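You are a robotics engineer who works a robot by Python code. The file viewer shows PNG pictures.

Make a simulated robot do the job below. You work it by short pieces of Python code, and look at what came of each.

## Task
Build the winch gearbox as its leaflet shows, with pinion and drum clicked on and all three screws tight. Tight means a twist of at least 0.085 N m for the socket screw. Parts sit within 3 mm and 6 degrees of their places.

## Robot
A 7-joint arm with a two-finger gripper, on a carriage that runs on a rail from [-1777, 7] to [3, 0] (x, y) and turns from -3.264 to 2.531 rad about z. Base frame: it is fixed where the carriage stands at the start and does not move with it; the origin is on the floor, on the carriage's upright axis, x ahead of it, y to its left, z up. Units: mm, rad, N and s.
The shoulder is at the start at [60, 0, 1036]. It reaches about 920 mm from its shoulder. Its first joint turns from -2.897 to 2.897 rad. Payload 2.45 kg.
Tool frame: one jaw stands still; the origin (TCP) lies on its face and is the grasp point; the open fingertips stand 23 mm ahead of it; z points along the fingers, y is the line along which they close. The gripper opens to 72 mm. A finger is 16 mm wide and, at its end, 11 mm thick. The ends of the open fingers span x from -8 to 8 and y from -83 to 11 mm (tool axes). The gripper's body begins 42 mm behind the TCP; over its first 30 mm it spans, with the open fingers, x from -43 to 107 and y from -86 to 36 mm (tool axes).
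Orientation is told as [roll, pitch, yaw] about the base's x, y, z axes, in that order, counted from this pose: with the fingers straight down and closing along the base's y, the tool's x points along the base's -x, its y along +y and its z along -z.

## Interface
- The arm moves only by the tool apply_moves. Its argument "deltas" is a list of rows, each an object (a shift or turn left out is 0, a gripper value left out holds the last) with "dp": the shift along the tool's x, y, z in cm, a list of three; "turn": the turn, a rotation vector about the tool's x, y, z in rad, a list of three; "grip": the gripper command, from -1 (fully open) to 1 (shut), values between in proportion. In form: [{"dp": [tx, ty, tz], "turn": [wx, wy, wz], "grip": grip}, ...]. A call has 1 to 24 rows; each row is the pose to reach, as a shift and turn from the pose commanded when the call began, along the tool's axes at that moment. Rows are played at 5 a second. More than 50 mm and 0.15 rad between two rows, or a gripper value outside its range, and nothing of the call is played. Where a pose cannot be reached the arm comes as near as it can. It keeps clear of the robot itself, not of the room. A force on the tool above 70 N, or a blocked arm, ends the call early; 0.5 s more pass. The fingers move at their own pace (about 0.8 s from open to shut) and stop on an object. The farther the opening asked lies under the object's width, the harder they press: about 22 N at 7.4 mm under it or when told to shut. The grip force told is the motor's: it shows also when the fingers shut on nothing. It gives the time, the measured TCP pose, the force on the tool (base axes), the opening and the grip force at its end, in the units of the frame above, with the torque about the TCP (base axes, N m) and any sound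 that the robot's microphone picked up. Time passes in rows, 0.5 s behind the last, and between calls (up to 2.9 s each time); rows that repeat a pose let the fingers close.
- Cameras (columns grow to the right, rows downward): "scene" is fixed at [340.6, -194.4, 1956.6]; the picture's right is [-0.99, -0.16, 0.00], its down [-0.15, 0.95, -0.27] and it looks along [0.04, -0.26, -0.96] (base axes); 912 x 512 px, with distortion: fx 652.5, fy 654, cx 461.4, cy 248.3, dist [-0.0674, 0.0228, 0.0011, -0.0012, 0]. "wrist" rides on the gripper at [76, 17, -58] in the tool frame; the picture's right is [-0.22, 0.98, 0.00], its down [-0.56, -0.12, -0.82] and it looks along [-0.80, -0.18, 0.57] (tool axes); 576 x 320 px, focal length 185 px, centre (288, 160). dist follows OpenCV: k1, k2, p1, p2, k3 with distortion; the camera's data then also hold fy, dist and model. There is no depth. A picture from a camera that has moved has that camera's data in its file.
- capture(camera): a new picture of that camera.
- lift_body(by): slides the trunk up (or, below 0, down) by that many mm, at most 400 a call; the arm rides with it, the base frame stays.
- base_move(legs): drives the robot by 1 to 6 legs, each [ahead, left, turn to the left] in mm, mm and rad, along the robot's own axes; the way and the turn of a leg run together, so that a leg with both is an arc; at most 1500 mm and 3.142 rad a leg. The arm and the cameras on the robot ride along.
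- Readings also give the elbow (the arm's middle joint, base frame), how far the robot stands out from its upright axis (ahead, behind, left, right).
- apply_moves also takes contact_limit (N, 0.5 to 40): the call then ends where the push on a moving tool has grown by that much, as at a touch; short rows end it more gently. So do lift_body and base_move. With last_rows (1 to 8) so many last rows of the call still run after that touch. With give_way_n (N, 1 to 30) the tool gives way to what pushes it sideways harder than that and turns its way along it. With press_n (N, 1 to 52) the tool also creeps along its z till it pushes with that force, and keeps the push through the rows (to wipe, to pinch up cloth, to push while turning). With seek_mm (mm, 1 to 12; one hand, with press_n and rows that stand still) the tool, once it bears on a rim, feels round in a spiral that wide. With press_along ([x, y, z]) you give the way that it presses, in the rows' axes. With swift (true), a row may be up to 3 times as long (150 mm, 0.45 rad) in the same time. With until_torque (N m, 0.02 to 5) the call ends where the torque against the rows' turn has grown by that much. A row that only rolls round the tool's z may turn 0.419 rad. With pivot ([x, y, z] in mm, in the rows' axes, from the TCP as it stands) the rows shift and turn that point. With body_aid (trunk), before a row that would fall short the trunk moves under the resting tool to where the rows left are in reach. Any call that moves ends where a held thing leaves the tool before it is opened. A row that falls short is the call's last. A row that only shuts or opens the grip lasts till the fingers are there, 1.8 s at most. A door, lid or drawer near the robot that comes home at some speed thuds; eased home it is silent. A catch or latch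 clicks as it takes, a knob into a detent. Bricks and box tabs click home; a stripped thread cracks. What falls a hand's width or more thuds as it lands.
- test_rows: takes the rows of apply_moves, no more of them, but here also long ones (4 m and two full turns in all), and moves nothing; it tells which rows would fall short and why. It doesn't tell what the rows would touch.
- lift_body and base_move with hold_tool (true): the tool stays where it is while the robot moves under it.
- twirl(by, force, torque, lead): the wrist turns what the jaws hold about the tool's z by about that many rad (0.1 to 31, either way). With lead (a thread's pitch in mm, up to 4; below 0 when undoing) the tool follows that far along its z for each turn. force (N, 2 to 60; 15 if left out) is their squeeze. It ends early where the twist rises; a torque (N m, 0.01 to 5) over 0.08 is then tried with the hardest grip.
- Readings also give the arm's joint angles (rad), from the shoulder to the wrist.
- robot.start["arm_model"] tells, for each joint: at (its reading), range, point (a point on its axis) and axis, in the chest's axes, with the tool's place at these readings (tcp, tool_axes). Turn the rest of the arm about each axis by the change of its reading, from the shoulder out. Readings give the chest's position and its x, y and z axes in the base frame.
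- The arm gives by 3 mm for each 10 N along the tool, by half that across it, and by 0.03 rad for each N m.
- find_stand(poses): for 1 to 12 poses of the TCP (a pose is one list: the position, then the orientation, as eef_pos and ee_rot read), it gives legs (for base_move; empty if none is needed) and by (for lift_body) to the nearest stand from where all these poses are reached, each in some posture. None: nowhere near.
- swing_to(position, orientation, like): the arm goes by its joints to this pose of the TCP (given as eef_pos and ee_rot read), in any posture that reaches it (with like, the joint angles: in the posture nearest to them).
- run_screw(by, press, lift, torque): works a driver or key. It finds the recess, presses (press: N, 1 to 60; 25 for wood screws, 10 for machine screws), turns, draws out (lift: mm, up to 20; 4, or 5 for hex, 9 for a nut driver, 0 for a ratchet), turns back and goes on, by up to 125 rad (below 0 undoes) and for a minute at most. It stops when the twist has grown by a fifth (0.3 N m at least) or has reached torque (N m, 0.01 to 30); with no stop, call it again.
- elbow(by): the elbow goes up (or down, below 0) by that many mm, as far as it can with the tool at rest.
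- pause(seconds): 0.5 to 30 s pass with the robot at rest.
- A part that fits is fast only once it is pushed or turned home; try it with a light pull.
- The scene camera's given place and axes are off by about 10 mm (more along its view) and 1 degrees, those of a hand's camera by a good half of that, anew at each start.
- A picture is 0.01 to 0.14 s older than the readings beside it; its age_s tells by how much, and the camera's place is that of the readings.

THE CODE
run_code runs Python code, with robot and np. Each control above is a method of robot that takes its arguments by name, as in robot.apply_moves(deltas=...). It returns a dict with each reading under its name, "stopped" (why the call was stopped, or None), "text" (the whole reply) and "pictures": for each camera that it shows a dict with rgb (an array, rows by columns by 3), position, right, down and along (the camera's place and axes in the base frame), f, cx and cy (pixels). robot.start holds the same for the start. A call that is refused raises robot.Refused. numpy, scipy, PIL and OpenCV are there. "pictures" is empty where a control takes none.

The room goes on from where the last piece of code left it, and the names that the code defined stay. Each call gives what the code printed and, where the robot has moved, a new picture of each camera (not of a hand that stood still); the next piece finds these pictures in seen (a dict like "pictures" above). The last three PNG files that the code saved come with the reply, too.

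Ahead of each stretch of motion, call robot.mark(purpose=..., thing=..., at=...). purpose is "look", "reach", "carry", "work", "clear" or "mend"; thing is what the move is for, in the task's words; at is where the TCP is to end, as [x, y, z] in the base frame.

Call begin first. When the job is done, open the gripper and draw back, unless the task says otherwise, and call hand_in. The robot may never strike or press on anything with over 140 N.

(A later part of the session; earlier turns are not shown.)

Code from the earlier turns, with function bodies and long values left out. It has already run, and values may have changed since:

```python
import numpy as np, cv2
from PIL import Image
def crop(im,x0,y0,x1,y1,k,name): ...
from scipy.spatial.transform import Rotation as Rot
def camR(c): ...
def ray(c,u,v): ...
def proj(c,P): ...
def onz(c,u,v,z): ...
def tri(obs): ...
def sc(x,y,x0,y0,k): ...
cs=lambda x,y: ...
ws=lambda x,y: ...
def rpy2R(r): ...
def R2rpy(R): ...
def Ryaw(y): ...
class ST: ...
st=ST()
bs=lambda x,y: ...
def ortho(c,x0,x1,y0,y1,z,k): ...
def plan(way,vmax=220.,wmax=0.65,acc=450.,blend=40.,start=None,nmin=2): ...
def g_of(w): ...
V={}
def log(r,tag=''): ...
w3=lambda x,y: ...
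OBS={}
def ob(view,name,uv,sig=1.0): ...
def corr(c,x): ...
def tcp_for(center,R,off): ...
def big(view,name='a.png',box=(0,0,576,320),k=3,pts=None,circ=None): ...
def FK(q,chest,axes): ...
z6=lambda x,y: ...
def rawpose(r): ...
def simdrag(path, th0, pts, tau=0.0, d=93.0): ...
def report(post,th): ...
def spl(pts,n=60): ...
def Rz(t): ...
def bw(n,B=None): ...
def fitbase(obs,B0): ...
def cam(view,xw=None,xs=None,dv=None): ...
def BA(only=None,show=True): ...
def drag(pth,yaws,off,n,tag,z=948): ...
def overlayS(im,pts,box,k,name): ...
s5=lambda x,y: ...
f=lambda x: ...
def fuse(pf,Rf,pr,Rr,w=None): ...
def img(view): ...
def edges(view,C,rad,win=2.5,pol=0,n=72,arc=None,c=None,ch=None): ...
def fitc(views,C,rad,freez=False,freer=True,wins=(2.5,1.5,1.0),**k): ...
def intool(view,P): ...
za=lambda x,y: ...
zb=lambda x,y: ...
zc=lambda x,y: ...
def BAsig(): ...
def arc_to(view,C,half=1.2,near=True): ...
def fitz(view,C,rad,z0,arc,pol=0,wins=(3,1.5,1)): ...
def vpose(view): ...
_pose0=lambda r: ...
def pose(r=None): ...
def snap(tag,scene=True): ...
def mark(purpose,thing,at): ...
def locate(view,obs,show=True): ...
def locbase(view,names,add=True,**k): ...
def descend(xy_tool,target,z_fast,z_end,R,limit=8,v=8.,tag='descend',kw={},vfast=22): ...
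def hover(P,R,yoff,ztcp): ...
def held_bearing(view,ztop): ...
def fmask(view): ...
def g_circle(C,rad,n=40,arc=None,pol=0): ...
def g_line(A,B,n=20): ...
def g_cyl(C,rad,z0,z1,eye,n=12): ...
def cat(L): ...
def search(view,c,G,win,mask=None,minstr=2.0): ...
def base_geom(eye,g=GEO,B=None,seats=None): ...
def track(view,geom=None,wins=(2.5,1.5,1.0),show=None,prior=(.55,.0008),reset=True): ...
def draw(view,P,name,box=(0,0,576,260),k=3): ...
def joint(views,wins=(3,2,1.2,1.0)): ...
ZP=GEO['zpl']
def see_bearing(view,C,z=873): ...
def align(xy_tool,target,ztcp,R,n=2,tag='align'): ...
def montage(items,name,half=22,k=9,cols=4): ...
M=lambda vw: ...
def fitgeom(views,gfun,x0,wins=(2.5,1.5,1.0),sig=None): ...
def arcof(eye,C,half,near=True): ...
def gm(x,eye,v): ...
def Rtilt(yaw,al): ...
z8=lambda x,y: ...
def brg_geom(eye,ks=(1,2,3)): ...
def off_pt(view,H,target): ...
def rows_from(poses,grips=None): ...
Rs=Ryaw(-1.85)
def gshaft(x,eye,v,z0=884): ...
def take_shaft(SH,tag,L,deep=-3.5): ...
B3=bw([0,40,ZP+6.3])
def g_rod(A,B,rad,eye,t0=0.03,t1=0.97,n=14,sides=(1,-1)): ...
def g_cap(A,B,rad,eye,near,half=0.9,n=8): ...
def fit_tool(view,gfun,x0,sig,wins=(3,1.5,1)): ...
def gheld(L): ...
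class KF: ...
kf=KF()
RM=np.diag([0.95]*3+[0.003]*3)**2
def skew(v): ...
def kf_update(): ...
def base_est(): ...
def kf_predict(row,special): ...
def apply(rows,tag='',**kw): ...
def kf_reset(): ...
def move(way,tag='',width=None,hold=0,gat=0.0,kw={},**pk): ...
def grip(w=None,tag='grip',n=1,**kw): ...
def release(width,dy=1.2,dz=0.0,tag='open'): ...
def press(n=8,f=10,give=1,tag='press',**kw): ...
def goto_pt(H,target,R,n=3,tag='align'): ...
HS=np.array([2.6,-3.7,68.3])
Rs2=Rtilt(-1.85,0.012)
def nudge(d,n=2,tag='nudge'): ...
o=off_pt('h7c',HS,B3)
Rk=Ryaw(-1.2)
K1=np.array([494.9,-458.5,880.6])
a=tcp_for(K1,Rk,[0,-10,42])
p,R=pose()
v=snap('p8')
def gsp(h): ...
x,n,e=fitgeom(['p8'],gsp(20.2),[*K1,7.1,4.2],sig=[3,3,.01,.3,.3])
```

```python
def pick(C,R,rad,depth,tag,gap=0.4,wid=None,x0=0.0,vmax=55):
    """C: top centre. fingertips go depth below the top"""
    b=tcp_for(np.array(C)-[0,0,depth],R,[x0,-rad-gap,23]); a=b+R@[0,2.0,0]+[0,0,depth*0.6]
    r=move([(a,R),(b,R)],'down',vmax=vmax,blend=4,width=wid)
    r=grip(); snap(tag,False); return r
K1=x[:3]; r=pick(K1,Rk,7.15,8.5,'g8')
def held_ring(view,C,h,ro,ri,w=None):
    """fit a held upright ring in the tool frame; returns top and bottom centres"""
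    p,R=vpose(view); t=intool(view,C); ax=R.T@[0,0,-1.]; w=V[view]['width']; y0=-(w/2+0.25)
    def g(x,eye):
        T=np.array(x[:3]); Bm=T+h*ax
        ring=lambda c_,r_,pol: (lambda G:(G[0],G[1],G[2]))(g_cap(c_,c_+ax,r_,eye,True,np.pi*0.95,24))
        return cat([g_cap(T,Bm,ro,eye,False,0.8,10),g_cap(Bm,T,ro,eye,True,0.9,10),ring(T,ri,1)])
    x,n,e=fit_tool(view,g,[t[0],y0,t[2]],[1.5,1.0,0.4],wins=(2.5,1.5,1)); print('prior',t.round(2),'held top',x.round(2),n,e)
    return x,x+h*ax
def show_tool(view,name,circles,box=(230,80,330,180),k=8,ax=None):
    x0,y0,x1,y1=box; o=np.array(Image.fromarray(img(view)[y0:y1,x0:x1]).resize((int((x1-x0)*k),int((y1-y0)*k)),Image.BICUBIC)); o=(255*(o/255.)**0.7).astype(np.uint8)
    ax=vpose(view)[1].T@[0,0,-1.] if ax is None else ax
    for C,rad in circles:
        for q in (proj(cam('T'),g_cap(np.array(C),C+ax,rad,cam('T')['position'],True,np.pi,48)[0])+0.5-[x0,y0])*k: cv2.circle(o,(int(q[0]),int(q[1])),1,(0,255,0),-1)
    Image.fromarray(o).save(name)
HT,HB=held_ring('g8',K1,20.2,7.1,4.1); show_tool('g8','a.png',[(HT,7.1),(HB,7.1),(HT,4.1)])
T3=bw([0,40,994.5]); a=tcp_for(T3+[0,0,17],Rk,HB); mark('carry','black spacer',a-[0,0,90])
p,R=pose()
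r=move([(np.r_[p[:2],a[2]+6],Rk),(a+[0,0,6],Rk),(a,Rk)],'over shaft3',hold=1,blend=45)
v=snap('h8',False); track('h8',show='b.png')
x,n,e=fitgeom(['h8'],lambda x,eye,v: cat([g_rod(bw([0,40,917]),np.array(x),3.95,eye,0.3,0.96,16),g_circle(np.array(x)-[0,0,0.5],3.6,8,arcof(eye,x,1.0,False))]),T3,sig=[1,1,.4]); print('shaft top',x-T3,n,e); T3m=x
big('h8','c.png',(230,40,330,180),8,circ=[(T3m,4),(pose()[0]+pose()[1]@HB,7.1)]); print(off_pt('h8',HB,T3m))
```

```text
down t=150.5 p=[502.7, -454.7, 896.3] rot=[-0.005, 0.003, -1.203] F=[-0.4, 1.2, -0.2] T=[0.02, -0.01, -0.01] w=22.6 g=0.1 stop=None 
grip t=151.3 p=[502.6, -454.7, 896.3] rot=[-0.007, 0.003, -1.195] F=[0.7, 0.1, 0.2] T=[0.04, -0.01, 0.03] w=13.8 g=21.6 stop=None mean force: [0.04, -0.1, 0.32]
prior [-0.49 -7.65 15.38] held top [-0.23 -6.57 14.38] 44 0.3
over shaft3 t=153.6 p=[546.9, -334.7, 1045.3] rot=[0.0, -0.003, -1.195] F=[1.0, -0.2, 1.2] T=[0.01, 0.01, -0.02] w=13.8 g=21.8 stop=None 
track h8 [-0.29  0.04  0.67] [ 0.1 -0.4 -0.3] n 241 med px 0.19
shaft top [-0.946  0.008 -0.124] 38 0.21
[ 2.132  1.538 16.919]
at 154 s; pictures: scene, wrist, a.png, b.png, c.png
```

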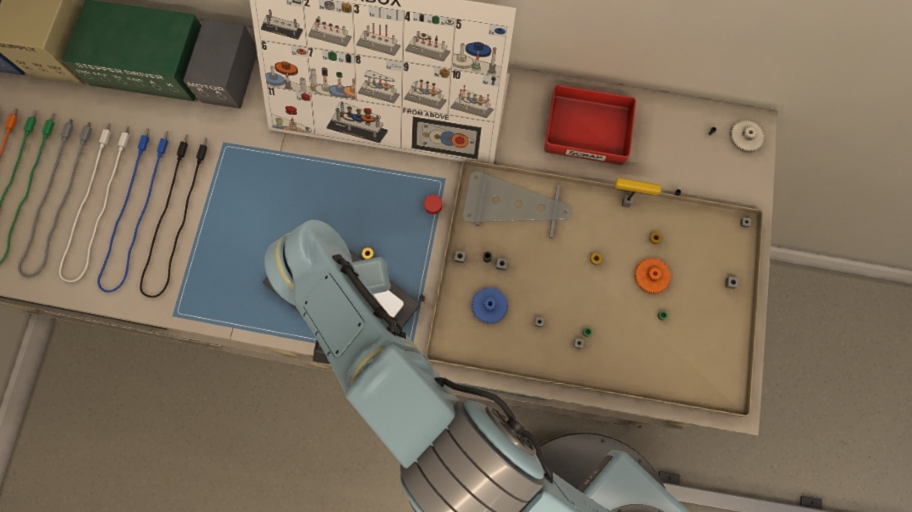

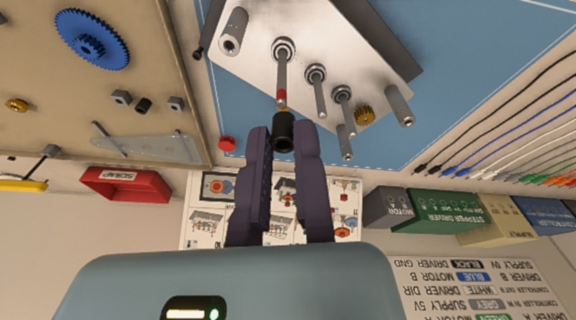

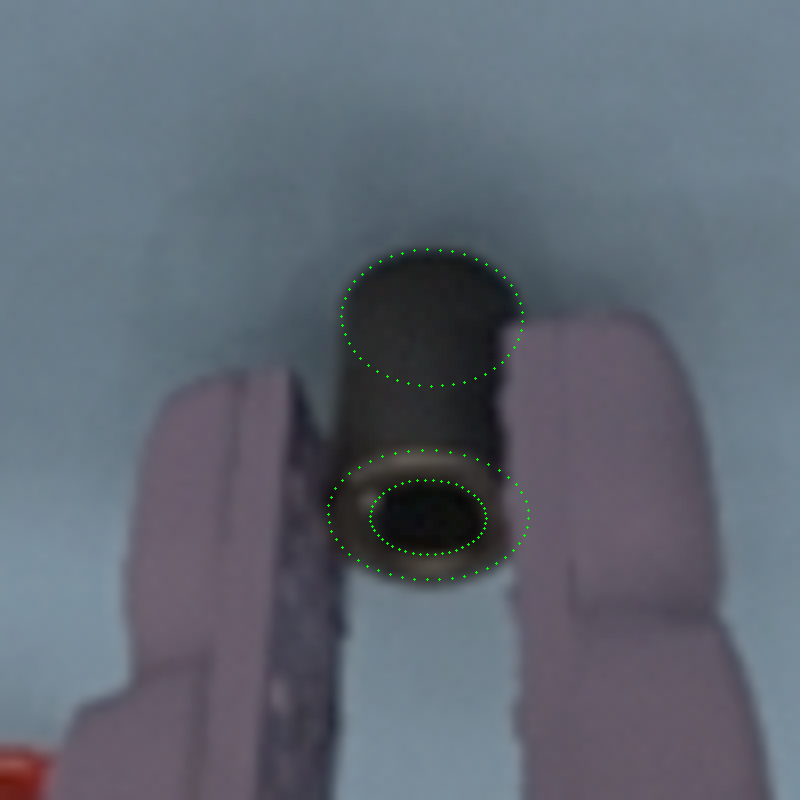

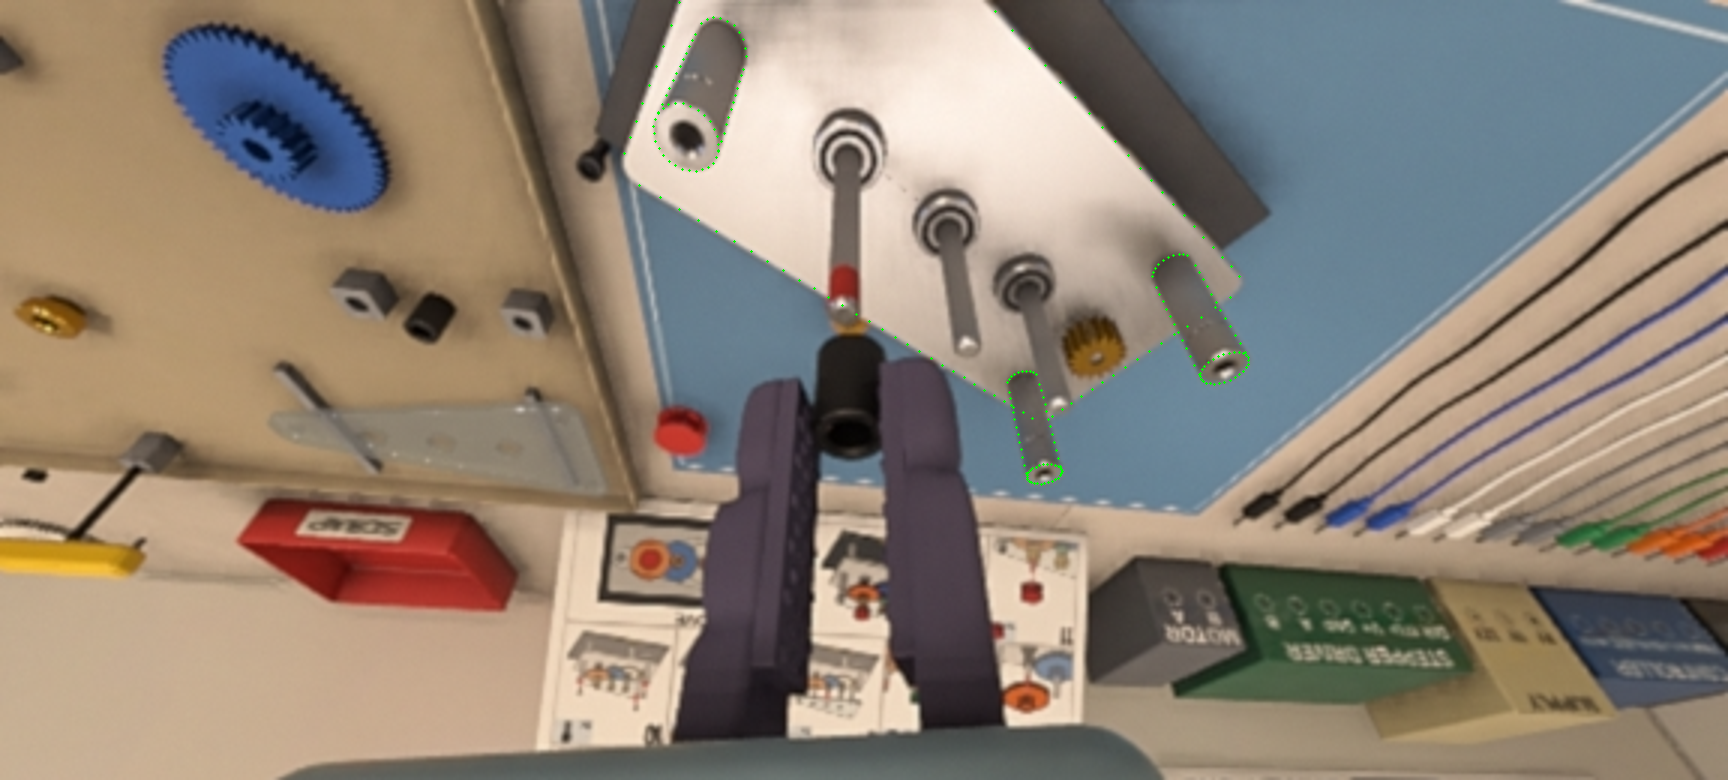

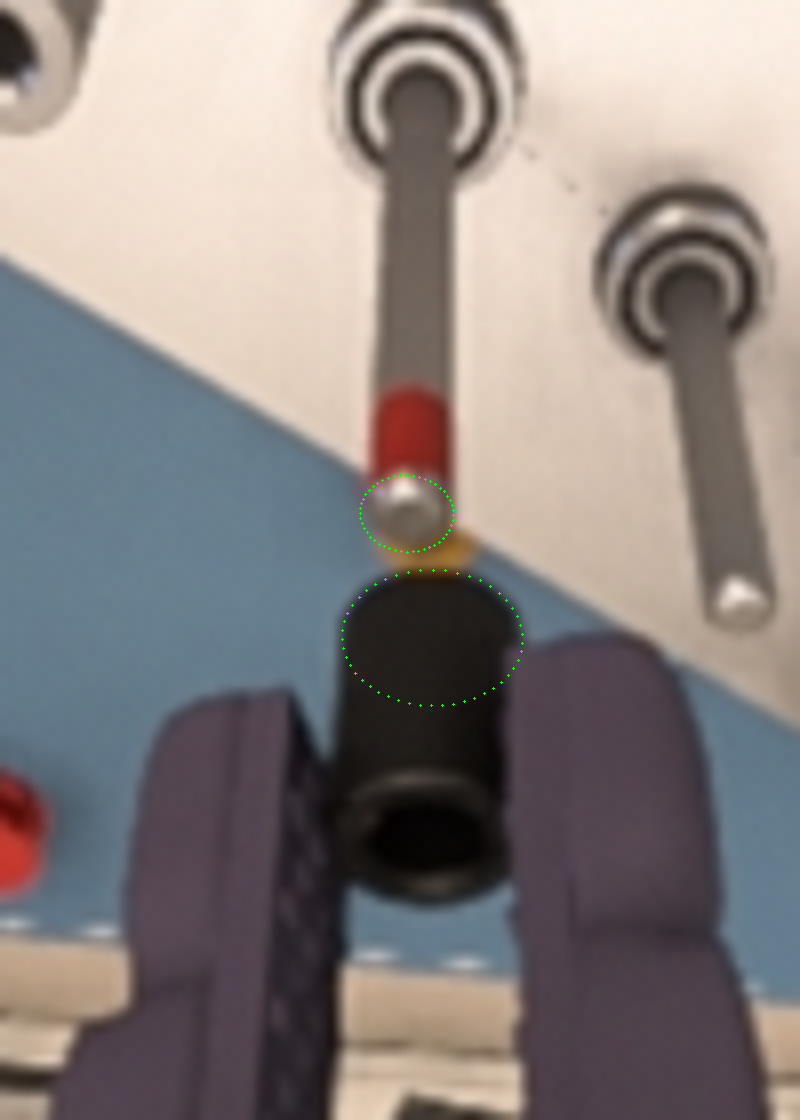

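```python
def slide_down(dist,dxy=(0,0),limit=4,first=6.,tag='thread'):
    kf_update(); zs=[first/3,2*first/3,first]; n=int(np.ceil((dist-first-3)/5)); zs+=list(first+(dist-3-first)*np.arange(1,n+1)/n)+[dist-1.5,dist]
    rows=[{'dp':[float(q) for q in kf.R.T@np.array([dxy[0]*max(0,z-first)/(dist-first),dxy[1]*max(0,z-first)/(dist-first),-z])/10]} for z in zs]
    return apply(rows,tag,contact_limit=limit)
o=off_pt('h8',HB,T3m)
r=nudge([-0.85*o[0],-0.85*o[1],-(o[2]-2.5)],n=3)
v=snap('h8b',False); track('h8b'); o=off_pt('h8b',HB,T3m); print(o)
```

```text
nudge t=154.4 p=[544.2, -336.6, 1031.8] rot=[0.0, -0.003, -1.194] F=[0.2, -0.1, -0.7] T=[-0.01, 0.03, 0.0] w=13.8 g=21.6 stop=None 
track h8b [-0.24  0.17  1.74] [ 0.1 -0.4  0.4] n 245 med px 0.2
[-0.375  0.008  4.234]
at 154 s; pictures: scene, wrist
```

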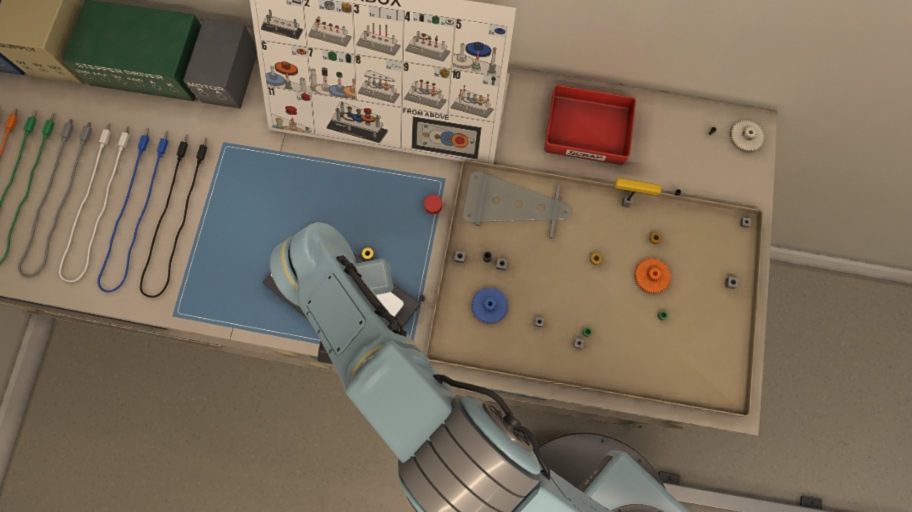

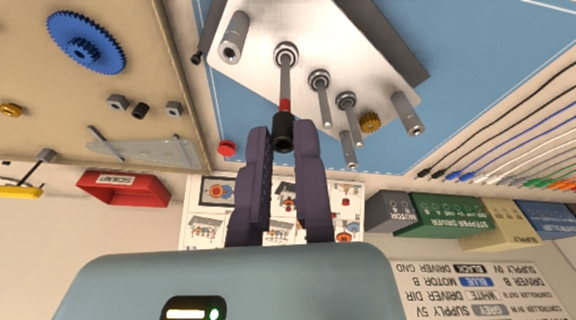

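```python
ZB=ZP+6.3
D=o[2]+T3m[2]-ZB-0.5
r=slide_down(D,dxy=(T3-T3m)[:2]-o[:2],first=8)
v=snap('i8',False); track('i8'); o=off_pt('i8',HB,bw([0,40,ZB])); print(o)
```

```text
thread t=158.9 p=[543.7, -337.1, 958.2] rot=[0.001, -0.003, -1.194] F=[0.7, 1.3, 0.9] T=[0.0, -0.01, 0.02] w=13.8 g=21.5 stop=stopped in row 19: the force on the tool changed by as much as was asked; the commanded pose now lies on the row's line, as far along as the tool got stopped in row 19: the force on the tool changed by as much as was asked; the commanded pose now lies on the row's line, as far along as the tool got
track i8 [-0.    0.1   0.14] [ 0.1 -0.   0. ] n 237 med px 0.19
[-1.163  0.028  2.641]
at 159 s; pictures: scene, wrist
```

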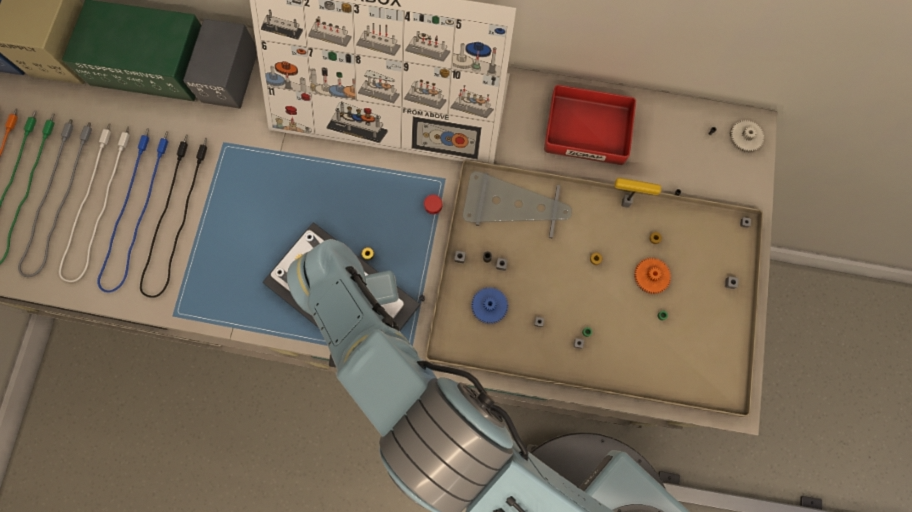

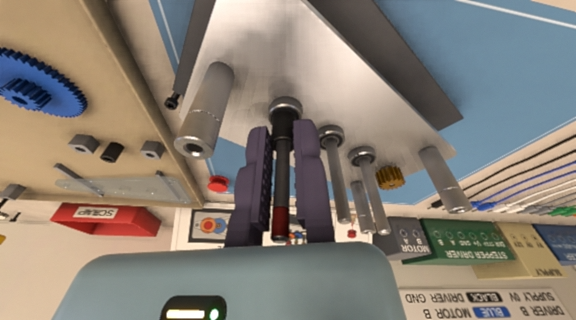

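```python
p,R=pose(); mark('clear','black spacer',p+[0,0,75])
r=release(21,dy=2.5,dz=0)
Rk=Ryaw(-1.95); G2=np.array([161.3,-369.6,873.3]); a=tcp_for(G2,Rk,[0,-10,42]); mark('reach','green spacer',tcp_for(G2,Rk,[0,-8,17]))
p,R=pose()
r=move([(p+[0,0,82],R),(a+[40,0,85],Rk),(a,Rk)],'over green2',hold=1,blend=16,width=23,gat=0.5)
v=snap('p9'); big('p9','b.png',(200,40,360,160),8,circ=[(G2,7),(G2-[0,0,10],7)]); 
overlayS(v['s']['rgb'],[bw([0,-40,979]),bw([0,0,979]),bw([0,40,994.5]),bw([0,40,941.3])],(250,210,440,380),6,'c.png')
def gsp2(x,eye,v): return gsp(x[5])(x,eye,v)
x,n,e=fitgeom(['p9'],gsp2,[*G2,7.1,4.2,10],sig=[3,3,.01,.3,.3,1]); print(x,n,e)
print(tri([(cam('p9'),*proj(cam('p9'),x[:3])[0]),(cam('S'),*OBS[('S','green2')][0])]))
```

```text
open t=159.8 p=[546.3, -336.5, 957.7] rot=[0.001, -0.003, -1.194] F=[-0.1, 0.6, 0.7] T=[-0.01, 0.0, 0.0] w=21.0 g=0.1 stop=None 
over green2 t=163.3 p=[170.0, -373.9, 916.1] rot=[-0.001, 0.003, -1.953] F=[0.4, 0.5, 0.3] T=[-0.01, -0.01, -0.01] w=22.5 g=0.1 stop=None 
[ 161.033 -369.372  873.3      7.371    4.109    9.87 ] 60 0.19
(array([ 160.749, -370.473,  872.023]), [array([ 0.7, -0. ]), array([0.2, 0.2])])
at 163 s; pictures: scene, wrist, b.png, c.png
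```

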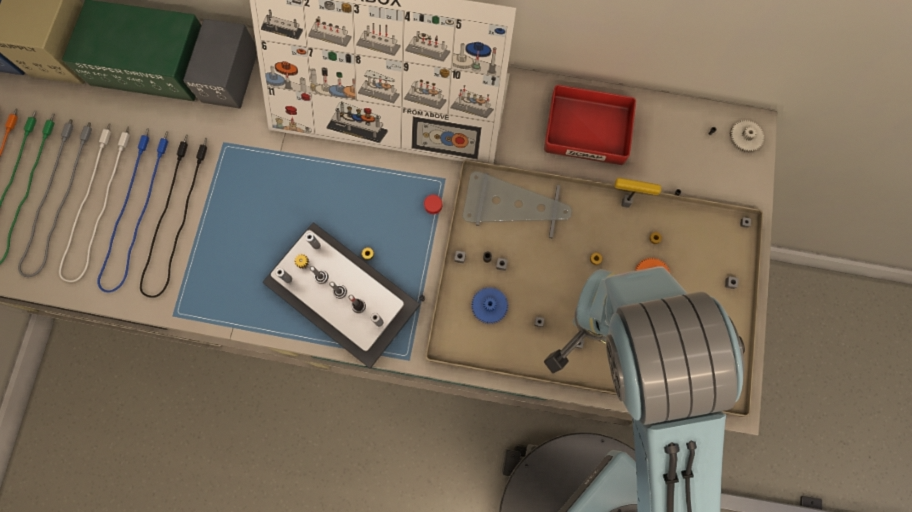

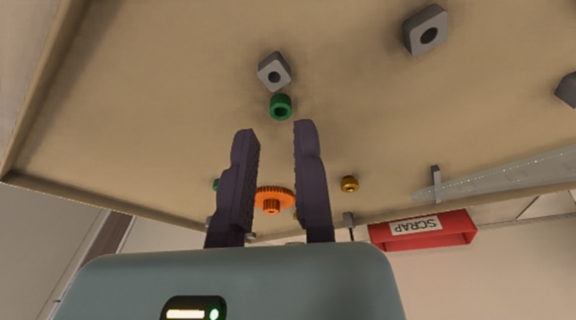

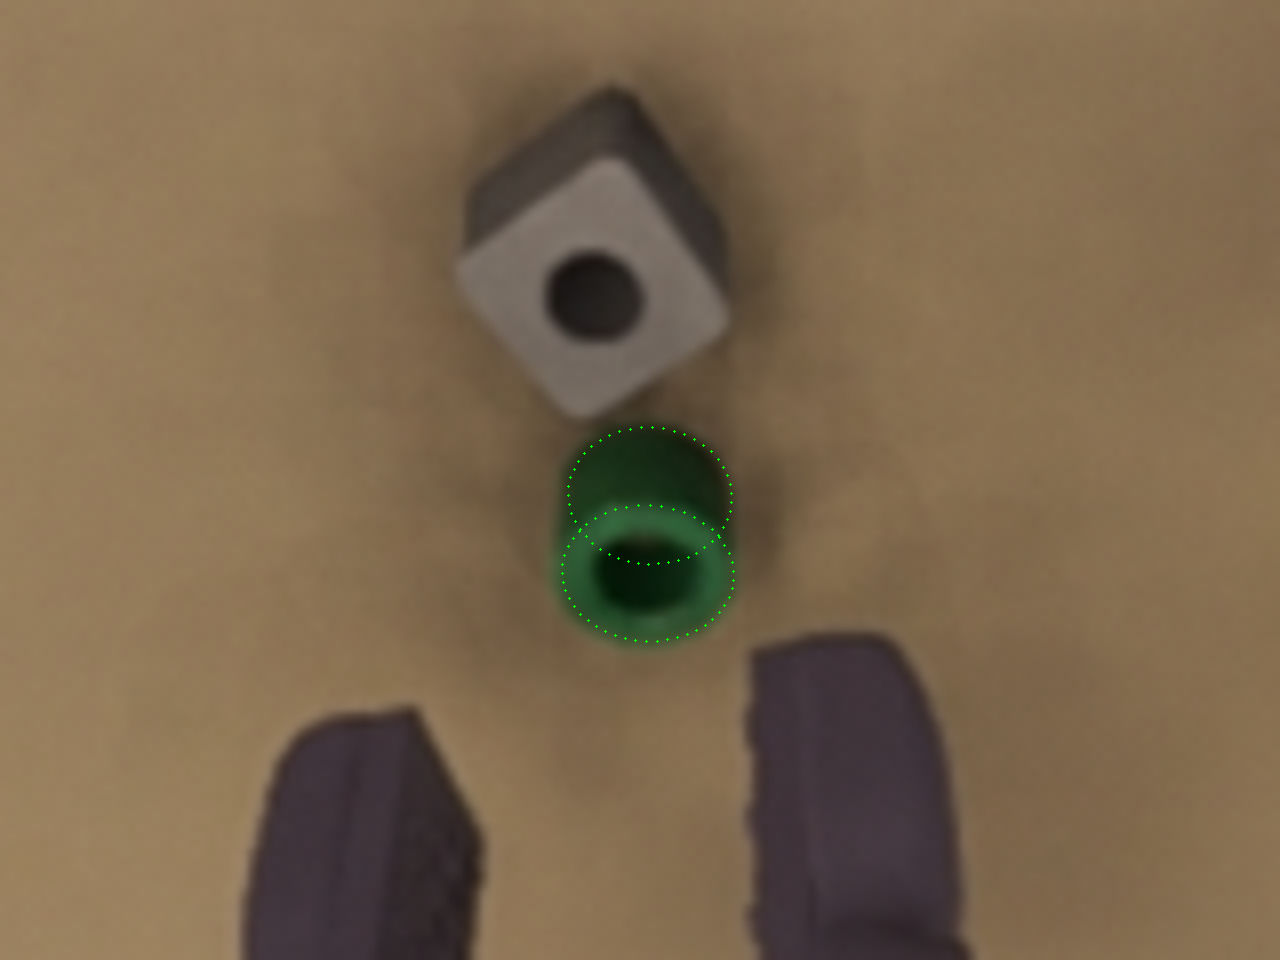

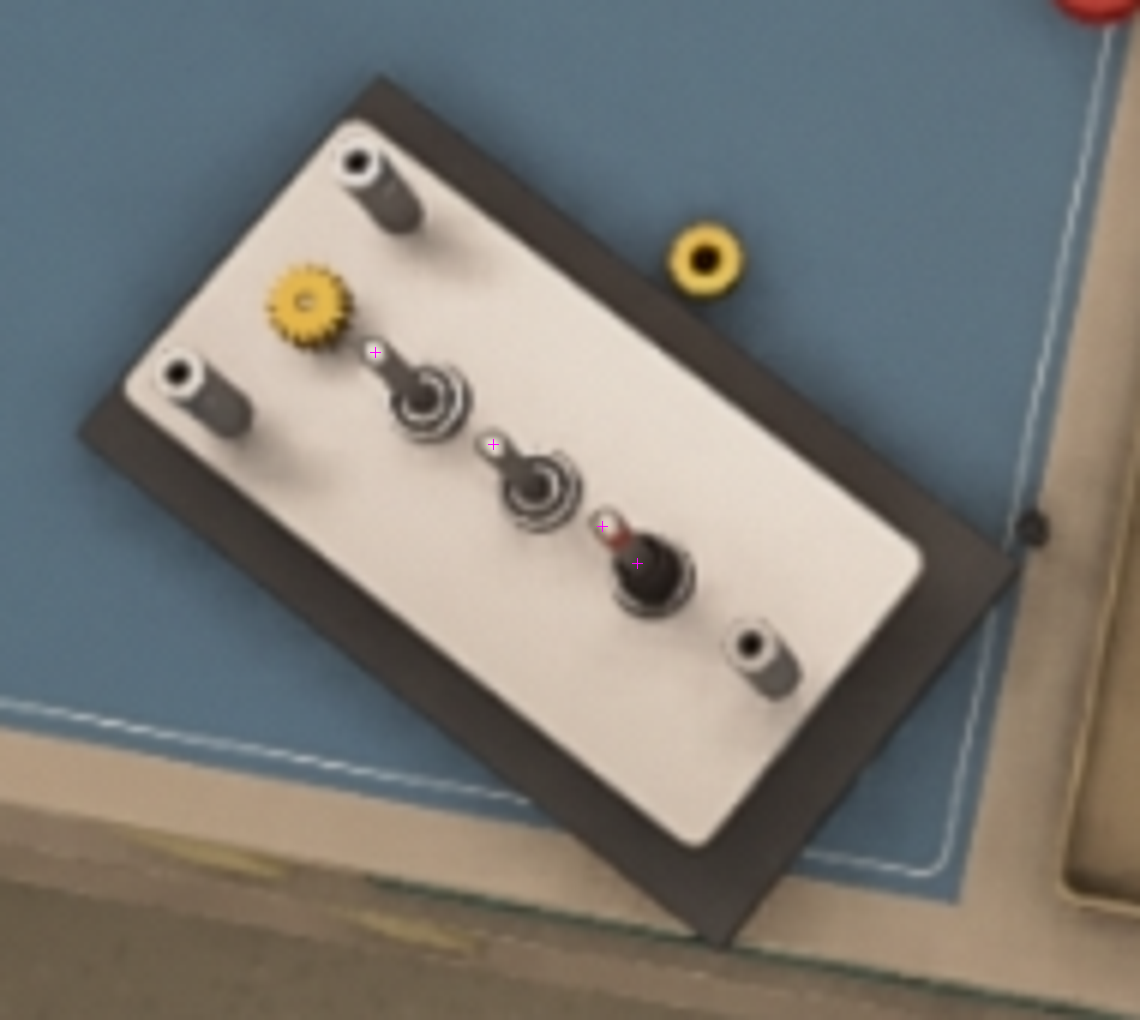

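```python
G2=x[:3]; r=pick(G2,Rk,7.15,5.5,'g9')
HT,HB=held_ring('g9',G2,10,7.2,4.1); show_tool('g9','a.png',[(HT,7.1),(HB,7.1),(HT,4.1)])
def shaft_top(view,u,ztop,zlow=917,t0=0.35):
    T=bw([0,u,ztop])
    x,n,e=fitgeom([view],lambda x,eye,v: cat([g_rod(bw([0,u,zlow]),np.array(x),3.95,eye,t0,0.96,16),g_circle(np.array(x)-[0,0,0.5],3.6,8,arcof(eye,x,1.0,False))]),T,sig=[1,1,.4]); print('shaft top off',(x-T).round(2),n,e); return x
T2=bw([0,0,979]); Rk=Ryaw(-1.9); a=tcp_for(T2+[0,0,17],Rk,HB); mark('carry','green spacer',a-[0,0,68])
p,R=pose()
r=move([(np.r_[p[:2]+[20,-5],a[2]-20],R),(a+[-70,-55,22],Rk),(a+[0,0,16],Rk),(a,Rk)],'over shaft2',hold=1,blend=45)
v=snap('h9',False); track('h9'); T2m=shaft_top('h9',0,979)
big('h9','c.png',(200,40,360,180),7,circ=[(T2m,4),(pose()[0]+pose()[1]@HB,7.1)]); o=off_pt('h9',HB,T2m); print(o)
```

```text
down t=164.4 p=[168.1, -371.8, 890.8] rot=[-0.001, 0.003, -1.953] F=[-0.3, -0.4, 0.0] T=[0.01, -0.01, 0.0] w=22.5 g=0.0 stop=None 
grip t=164.9 p=[167.8, -372.1, 890.3] rot=[-0.001, 0.003, -1.953] F=[0.1, 0.0, -0.4] T=[0.0, 0.01, 0.01] w=14.2 g=22.2 stop=None mean force: [0.07, -0.34, 0.69]
prior [ 0.33 -7.07 17.02] held top [-0.19 -6.89 16.81] 44 0.22
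over shaft2 t=168.5 p=[582.8, -356.1, 1023.4] rot=[-0.002, -0.003, -1.901] F=[-0.3, 0.1, 0.3] T=[-0.01, -0.01, 0.04] w=14.2 g=22.1 stop=None 
track h9 [ 0.43 -0.6   0.98] [ 0.  -0.6 -0.4] n 223 med px 0.21
shaft top off [-0.39 -0.83 -0.02] 40 0.1
[ 1.225  3.121 18.292]
at 169 s; pictures: scene, wrist, a.png, c.png
```

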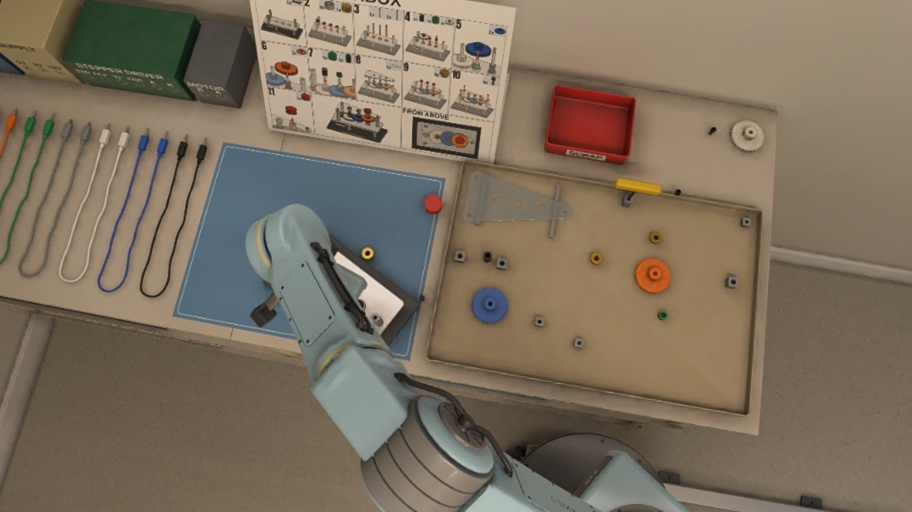

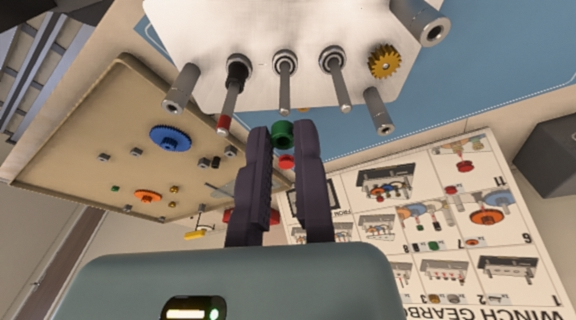

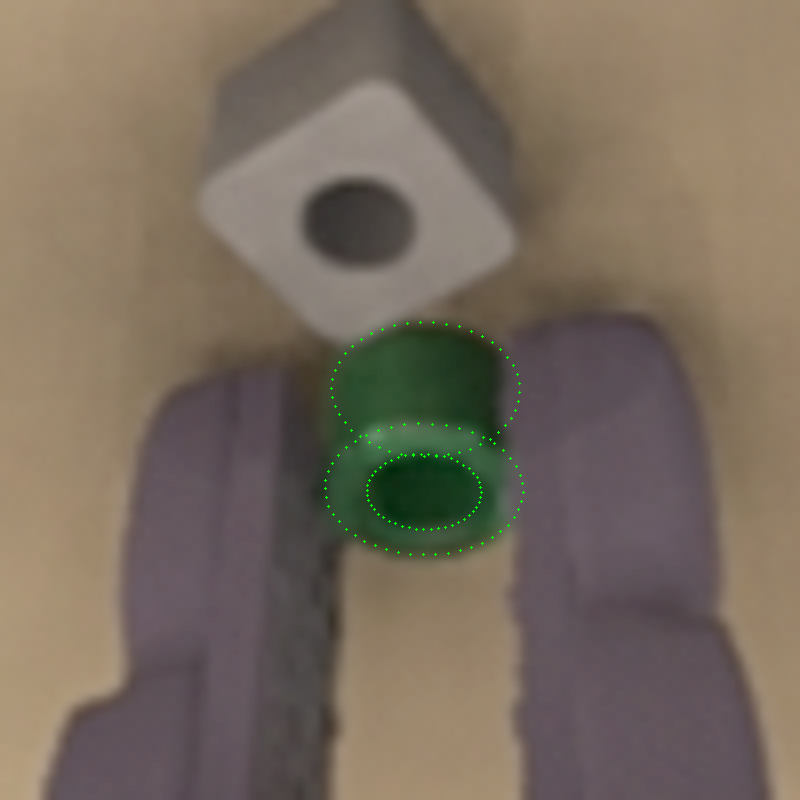

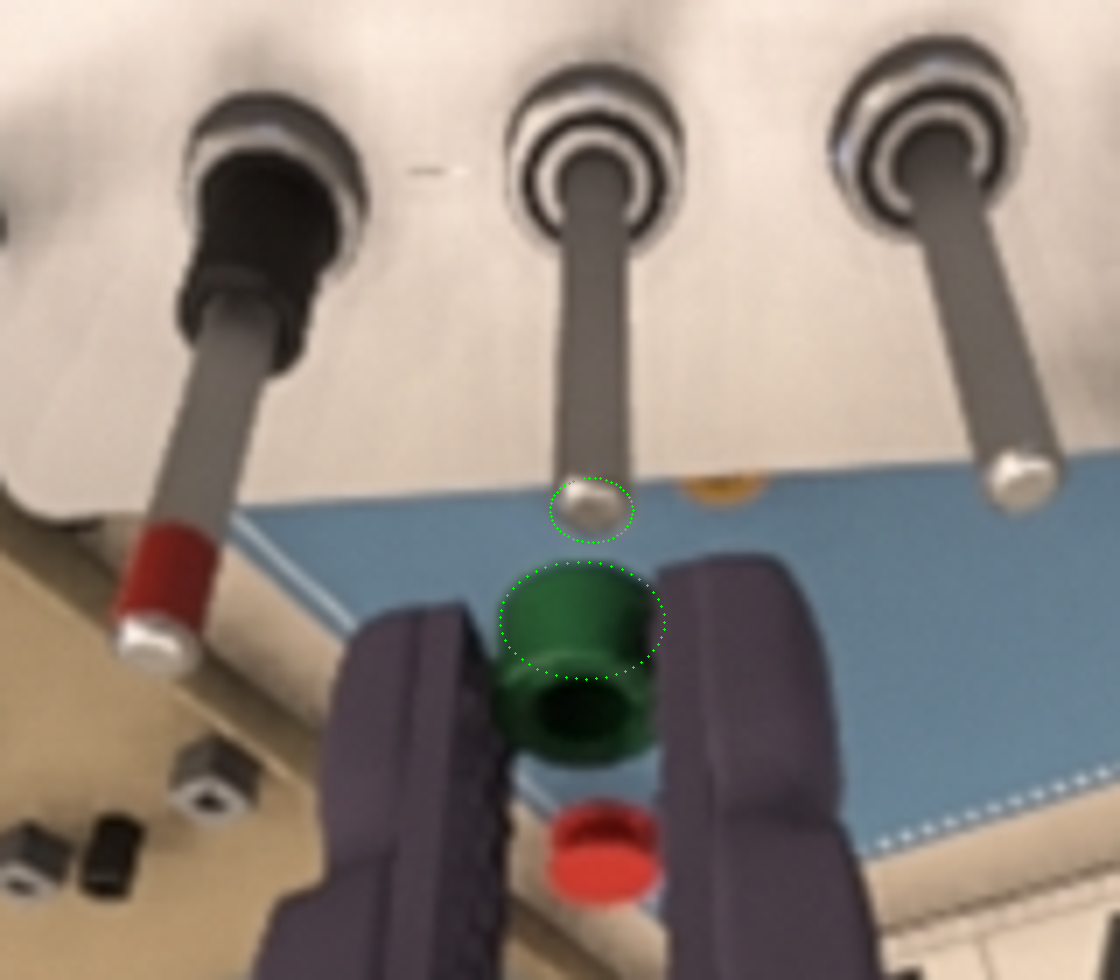

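```python
def centre(view,HB,T,above=3.0,tol=0.7,tries=2):
    o=off_pt(view,HB,T)
    for i in range(tries):
        dz=-(o[2]-above) if i==0 else 0.0
        nudge([-0.85*o[0],-0.85*o[1],dz],n=3 if i==0 else 1)
        view=view+'b'; snap(view,False); track(view); o=off_pt(view,HB,T); print('offset',o.round(2))
        if np.hypot(*o[:2])<tol: break
    return o
Tt=T2+0.5*(T2m-T2)
o=centre('h9',HB,Tt,tol=0.9)
p,R=pose(); D=p[2]-(994.5+3-42)
r=slide_down(D,dxy=(T2-Tt)[:2]-o[:2],first=8)
v=snap('i9',False); track('i9'); o=off_pt('i9',HB,bw([0,0,ZB])); print(o)
```

```text
nudge t=169.6 p=[581.7, -361.1, 1009.6] rot=[-0.002, -0.001, -1.901] F=[0.1, 0.3, 3.2] T=[0.02, 0.03, 0.02] w=14.2 g=21.9 stop=None 
track h9b [-0.29  0.49 -0.02] [ 0.1 -0.5 -0.4] n 212 med px 0.2
offset [-0.09 -1.16  2.88]
nudge t=170.0 p=[580.4, -362.3, 1009.4] rot=[-0.002, -0.001, -1.901] F=[-0.8, -0.3, 2.5] T=[0.03, 0.01, -0.03] w=14.2 g=22.0 stop=None 
track h9bb [ 0.52  0.17 -0.16] [ 0.3 -0.5 -0.3] n 212 med px 0.2
offset [ 0.04 -0.78  2.78]
thread t=171.0 p=[580.6, -362.2, 1008.9] rot=[-0.002, -0.003, -1.901] F=[-0.2, 0.5, -0.1] T=[0.02, 0.03, 0.02] w=14.2 g=22.2 stop=stopped in row 2: the force on the tool changed by as much as was asked; the commanded pose now lies on the row's line, as far along as the tool got stopped in row 2: the force on the tool changed by as much as was asked; the commanded pose now lies on the row's line, as far along as the tool got
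track i9 [ 0.55  0.79 -0.27] [ 0.4 -0.5 -0.2] n 211 med px 0.2
[ 0.013 -0.51  59.945]
at 171 s; pictures: scene, wrist
```

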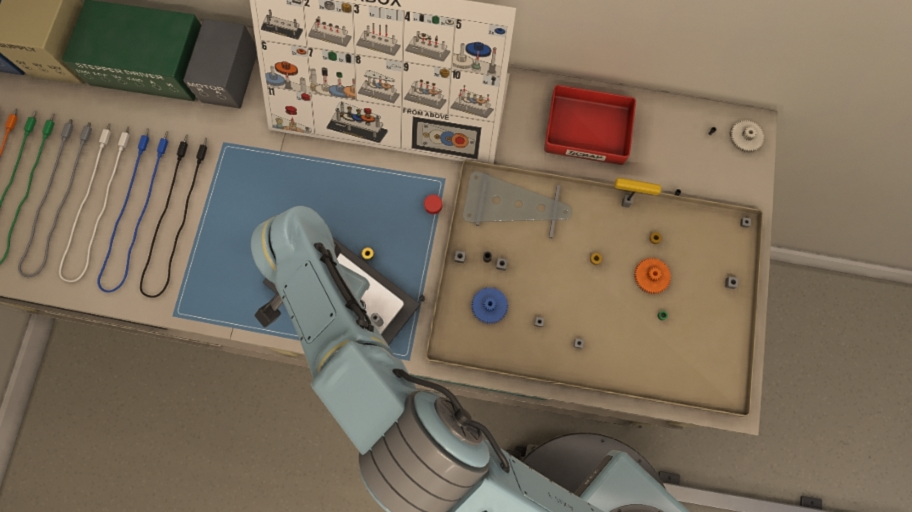

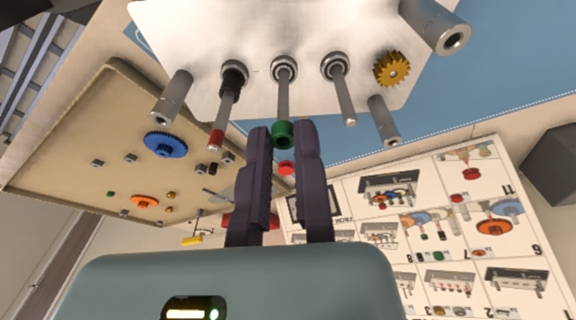

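```python
def gtop(u):
    def g(x,eye,v):
        T=np.array(x[:3]); A=bw([0,u,917]); return cat([g_rod(A,T,3.95,eye,0.4,0.95,14),g_circle(T-[0,0,x[3]],3.95,8,arcof(eye,T,1.2,False))])
    return g
for u,z,vs in [(0,979.5,['h7','h7b','i7','h8','h8b','i8','h9']),(-40,979.5,['h6','i6','h7b','i7','h8','i8','h9','i9']),(40,994.5,['h8','h9','h9b','i9'])]:
    x,n,e=fitgeom(vs,gtop(u),[*bw([0,u,z]),0.0],sig=[3,3,3,0.001]); print(u,(x[:3]-bw([0,u,0])).round(2),n,e)
montage([(vw,bw([0,0,980])) for vw in ['h7','i7','h8','i8']]+[(vw,bw([0,0,982])) for vw in ['h9','h9b','h9bb','i9']],'a.png',half=22,k=9)
```

```text
0 [  0.73   0.74 980.48] 237 0.21
-40 [  1.16   0.61 977.86] 266 0.31
40 [ -0.91  -0.95 990.75] 135 0.2
at 171 s; pictures: a.png
```

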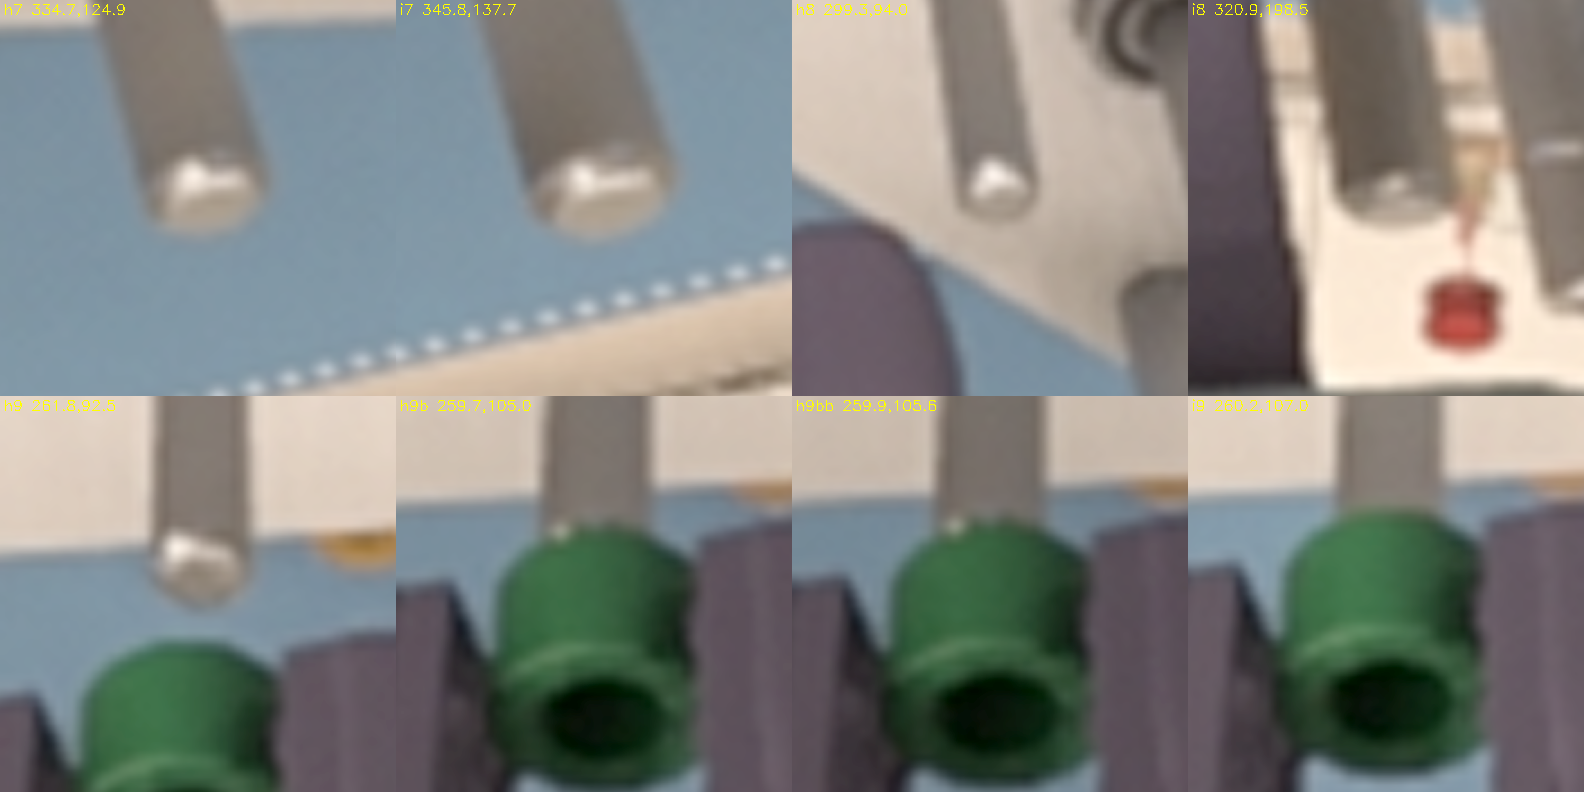

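```python
r=nudge([0.4,0.9,0],n=1)
r=press(6,5)
v=snap('i9b',False); track('i9b'); o=off_pt('i9b',HB,bw([0,0,ZB])); print(o)
```

```text
nudge t=171.6 p=[583.1, -359.6, 1008.1] rot=[-0.002, -0.003, -1.901] F=[-0.2, 0.4, -1.1] T=[0.0, 0.02, 0.0] w=14.2 g=21.7 stop=None 
press t=173.3 p=[582.6, -361.5, 995.6] rot=[-0.002, -0.003, -1.901] F=[-0.4, 0.3, -0.3] T=[-0.03, 0.02, 0.04] w=14.2 g=21.9 stop=None mean force: [0.16, 0.21, 0.14]
track i9b [-0.41  0.65 -0.44] [ 0.2 -0.4 -0.4] n 222 med px 0.2
[ 0.511 -0.34  47.552]
at 173 s; pictures: scene, wrist
```

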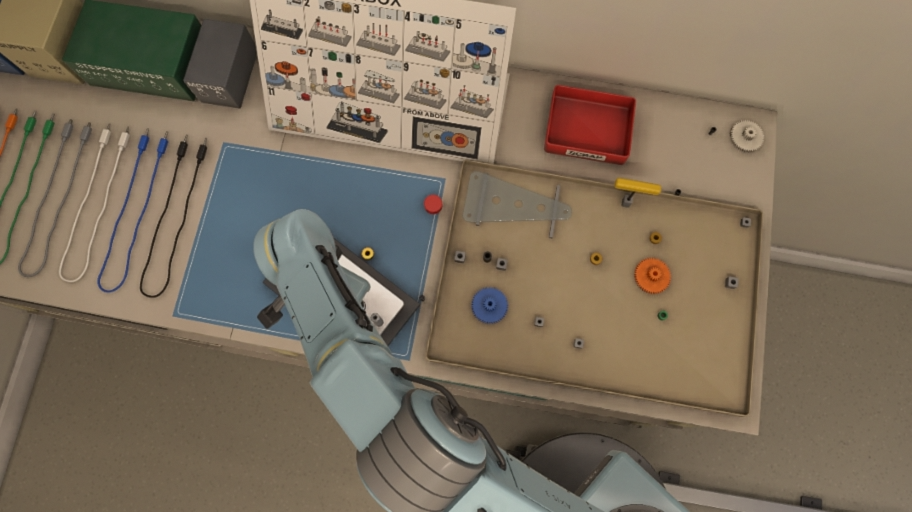

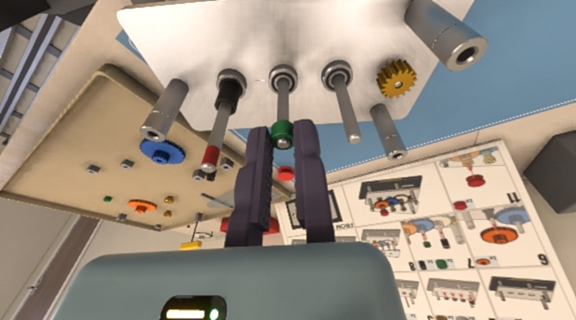

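```python
p,R=pose()
r=slide_down(p[2]-957.5,dxy=-0.5*o[:2],first=10,limit=6)
p,R=pose(); mark('clear','green spacer',p+[0,0,70])
r=release(20,dy=2.5,dz=0)
print(tri([(cam('S'),*OBS[('S','white')][0]),(cam('p7'),*w3(1043,579)),(cam('p4'),*w3(1360,534)),(cam('v0'),*OBS[('v0','white')][0]),(cam('v1'),*OBS[('v1','white')][0])]))
WG=np.array([-87.5,-779.0,880.3]); Rw=Rtilt(-1.75,0.26); a=tcp_for(WG+[0,0,22],Rw,[0,-13,23]); mark('reach','white gear',tcp_for(WG-[0,0,9],Rw,[0,-9.5,23]))
p,R=pose()
way=[(p+[0,0,80],R),(np.array([200,-480,1035]),Rtilt(-1.8,0.1)),(a+[30,70,75],Rw),(a,Rw)]
ps=plan(way,blend=16); print(len(ps),robot.test_rows(deltas=rows_from(ps[-24:]))['text'])
```

```text
thread t=176.0 p=[582.1, -361.1, 957.0] rot=[-0.002, -0.001, -1.903] F=[-0.8, -0.5, -0.1] T=[0.02, 0.0, 0.0] w=14.2 g=21.5 stop=None 
open t=176.8 p=[584.5, -361.0, 956.7] rot=[-0.002, -0.003, -1.903] F=[-0.4, -0.8, -0.3] T=[-0.01, -0.01, 0.0] w=20.1 g=0.0 stop=None 
(array([ -87.46 , -779.196,  880.9  ]), [array([0.6, 0.2]), array([0.8, 0.1]), array([ 0.6, -0.5]), array([-0.1, -0.3]), array([-0.9, -0.4])])
24 every row is in reach
at 177 s; pictures: scene, wrist
```

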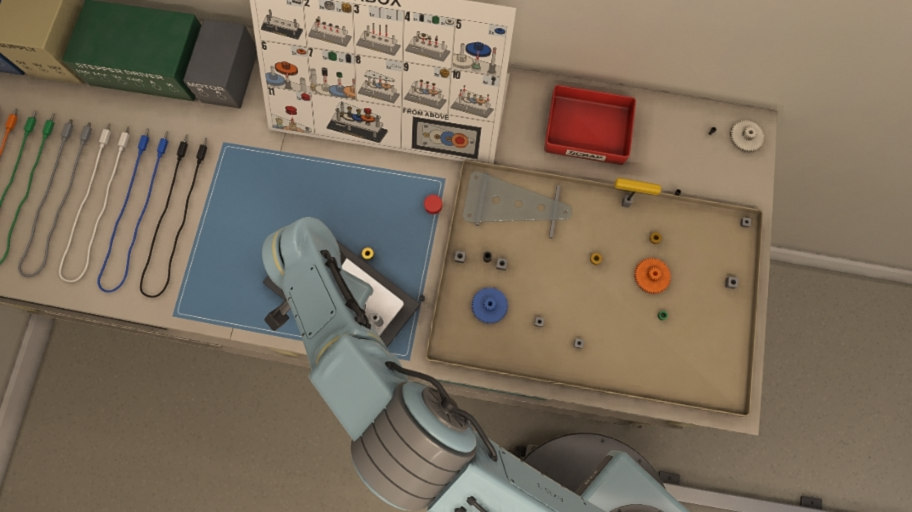

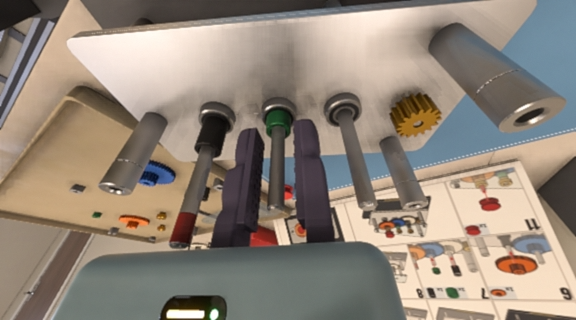

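```python
r=move(way,'over white',blend=16,width=28,gat=0.4); print(r['joint angles'])
v=snap('p10'); big('p10','a.png',circ=[(WG,11.2),(WG-[0,0,13],31.2)]); big('p10','b.png',(200,50,350,150),9,circ=[(WG,4.1),(WG,11.2),(WG-[0,0,13],31.2)])
```

```text
over white t=181.9 p=[-74.4, -775.4, 924.0] rot=[0.003, -0.261, -1.749] F=[-0.3, -0.1, -0.8] T=[-0.02, 0.04, 0.02] w=27.9 g=0.1 stop=None 
[1.056, 1.251, -0.309, 0.764, 0.077, 1.056, -0.422]
at 182 s; pictures: scene, wrist, a.png, b.png
```

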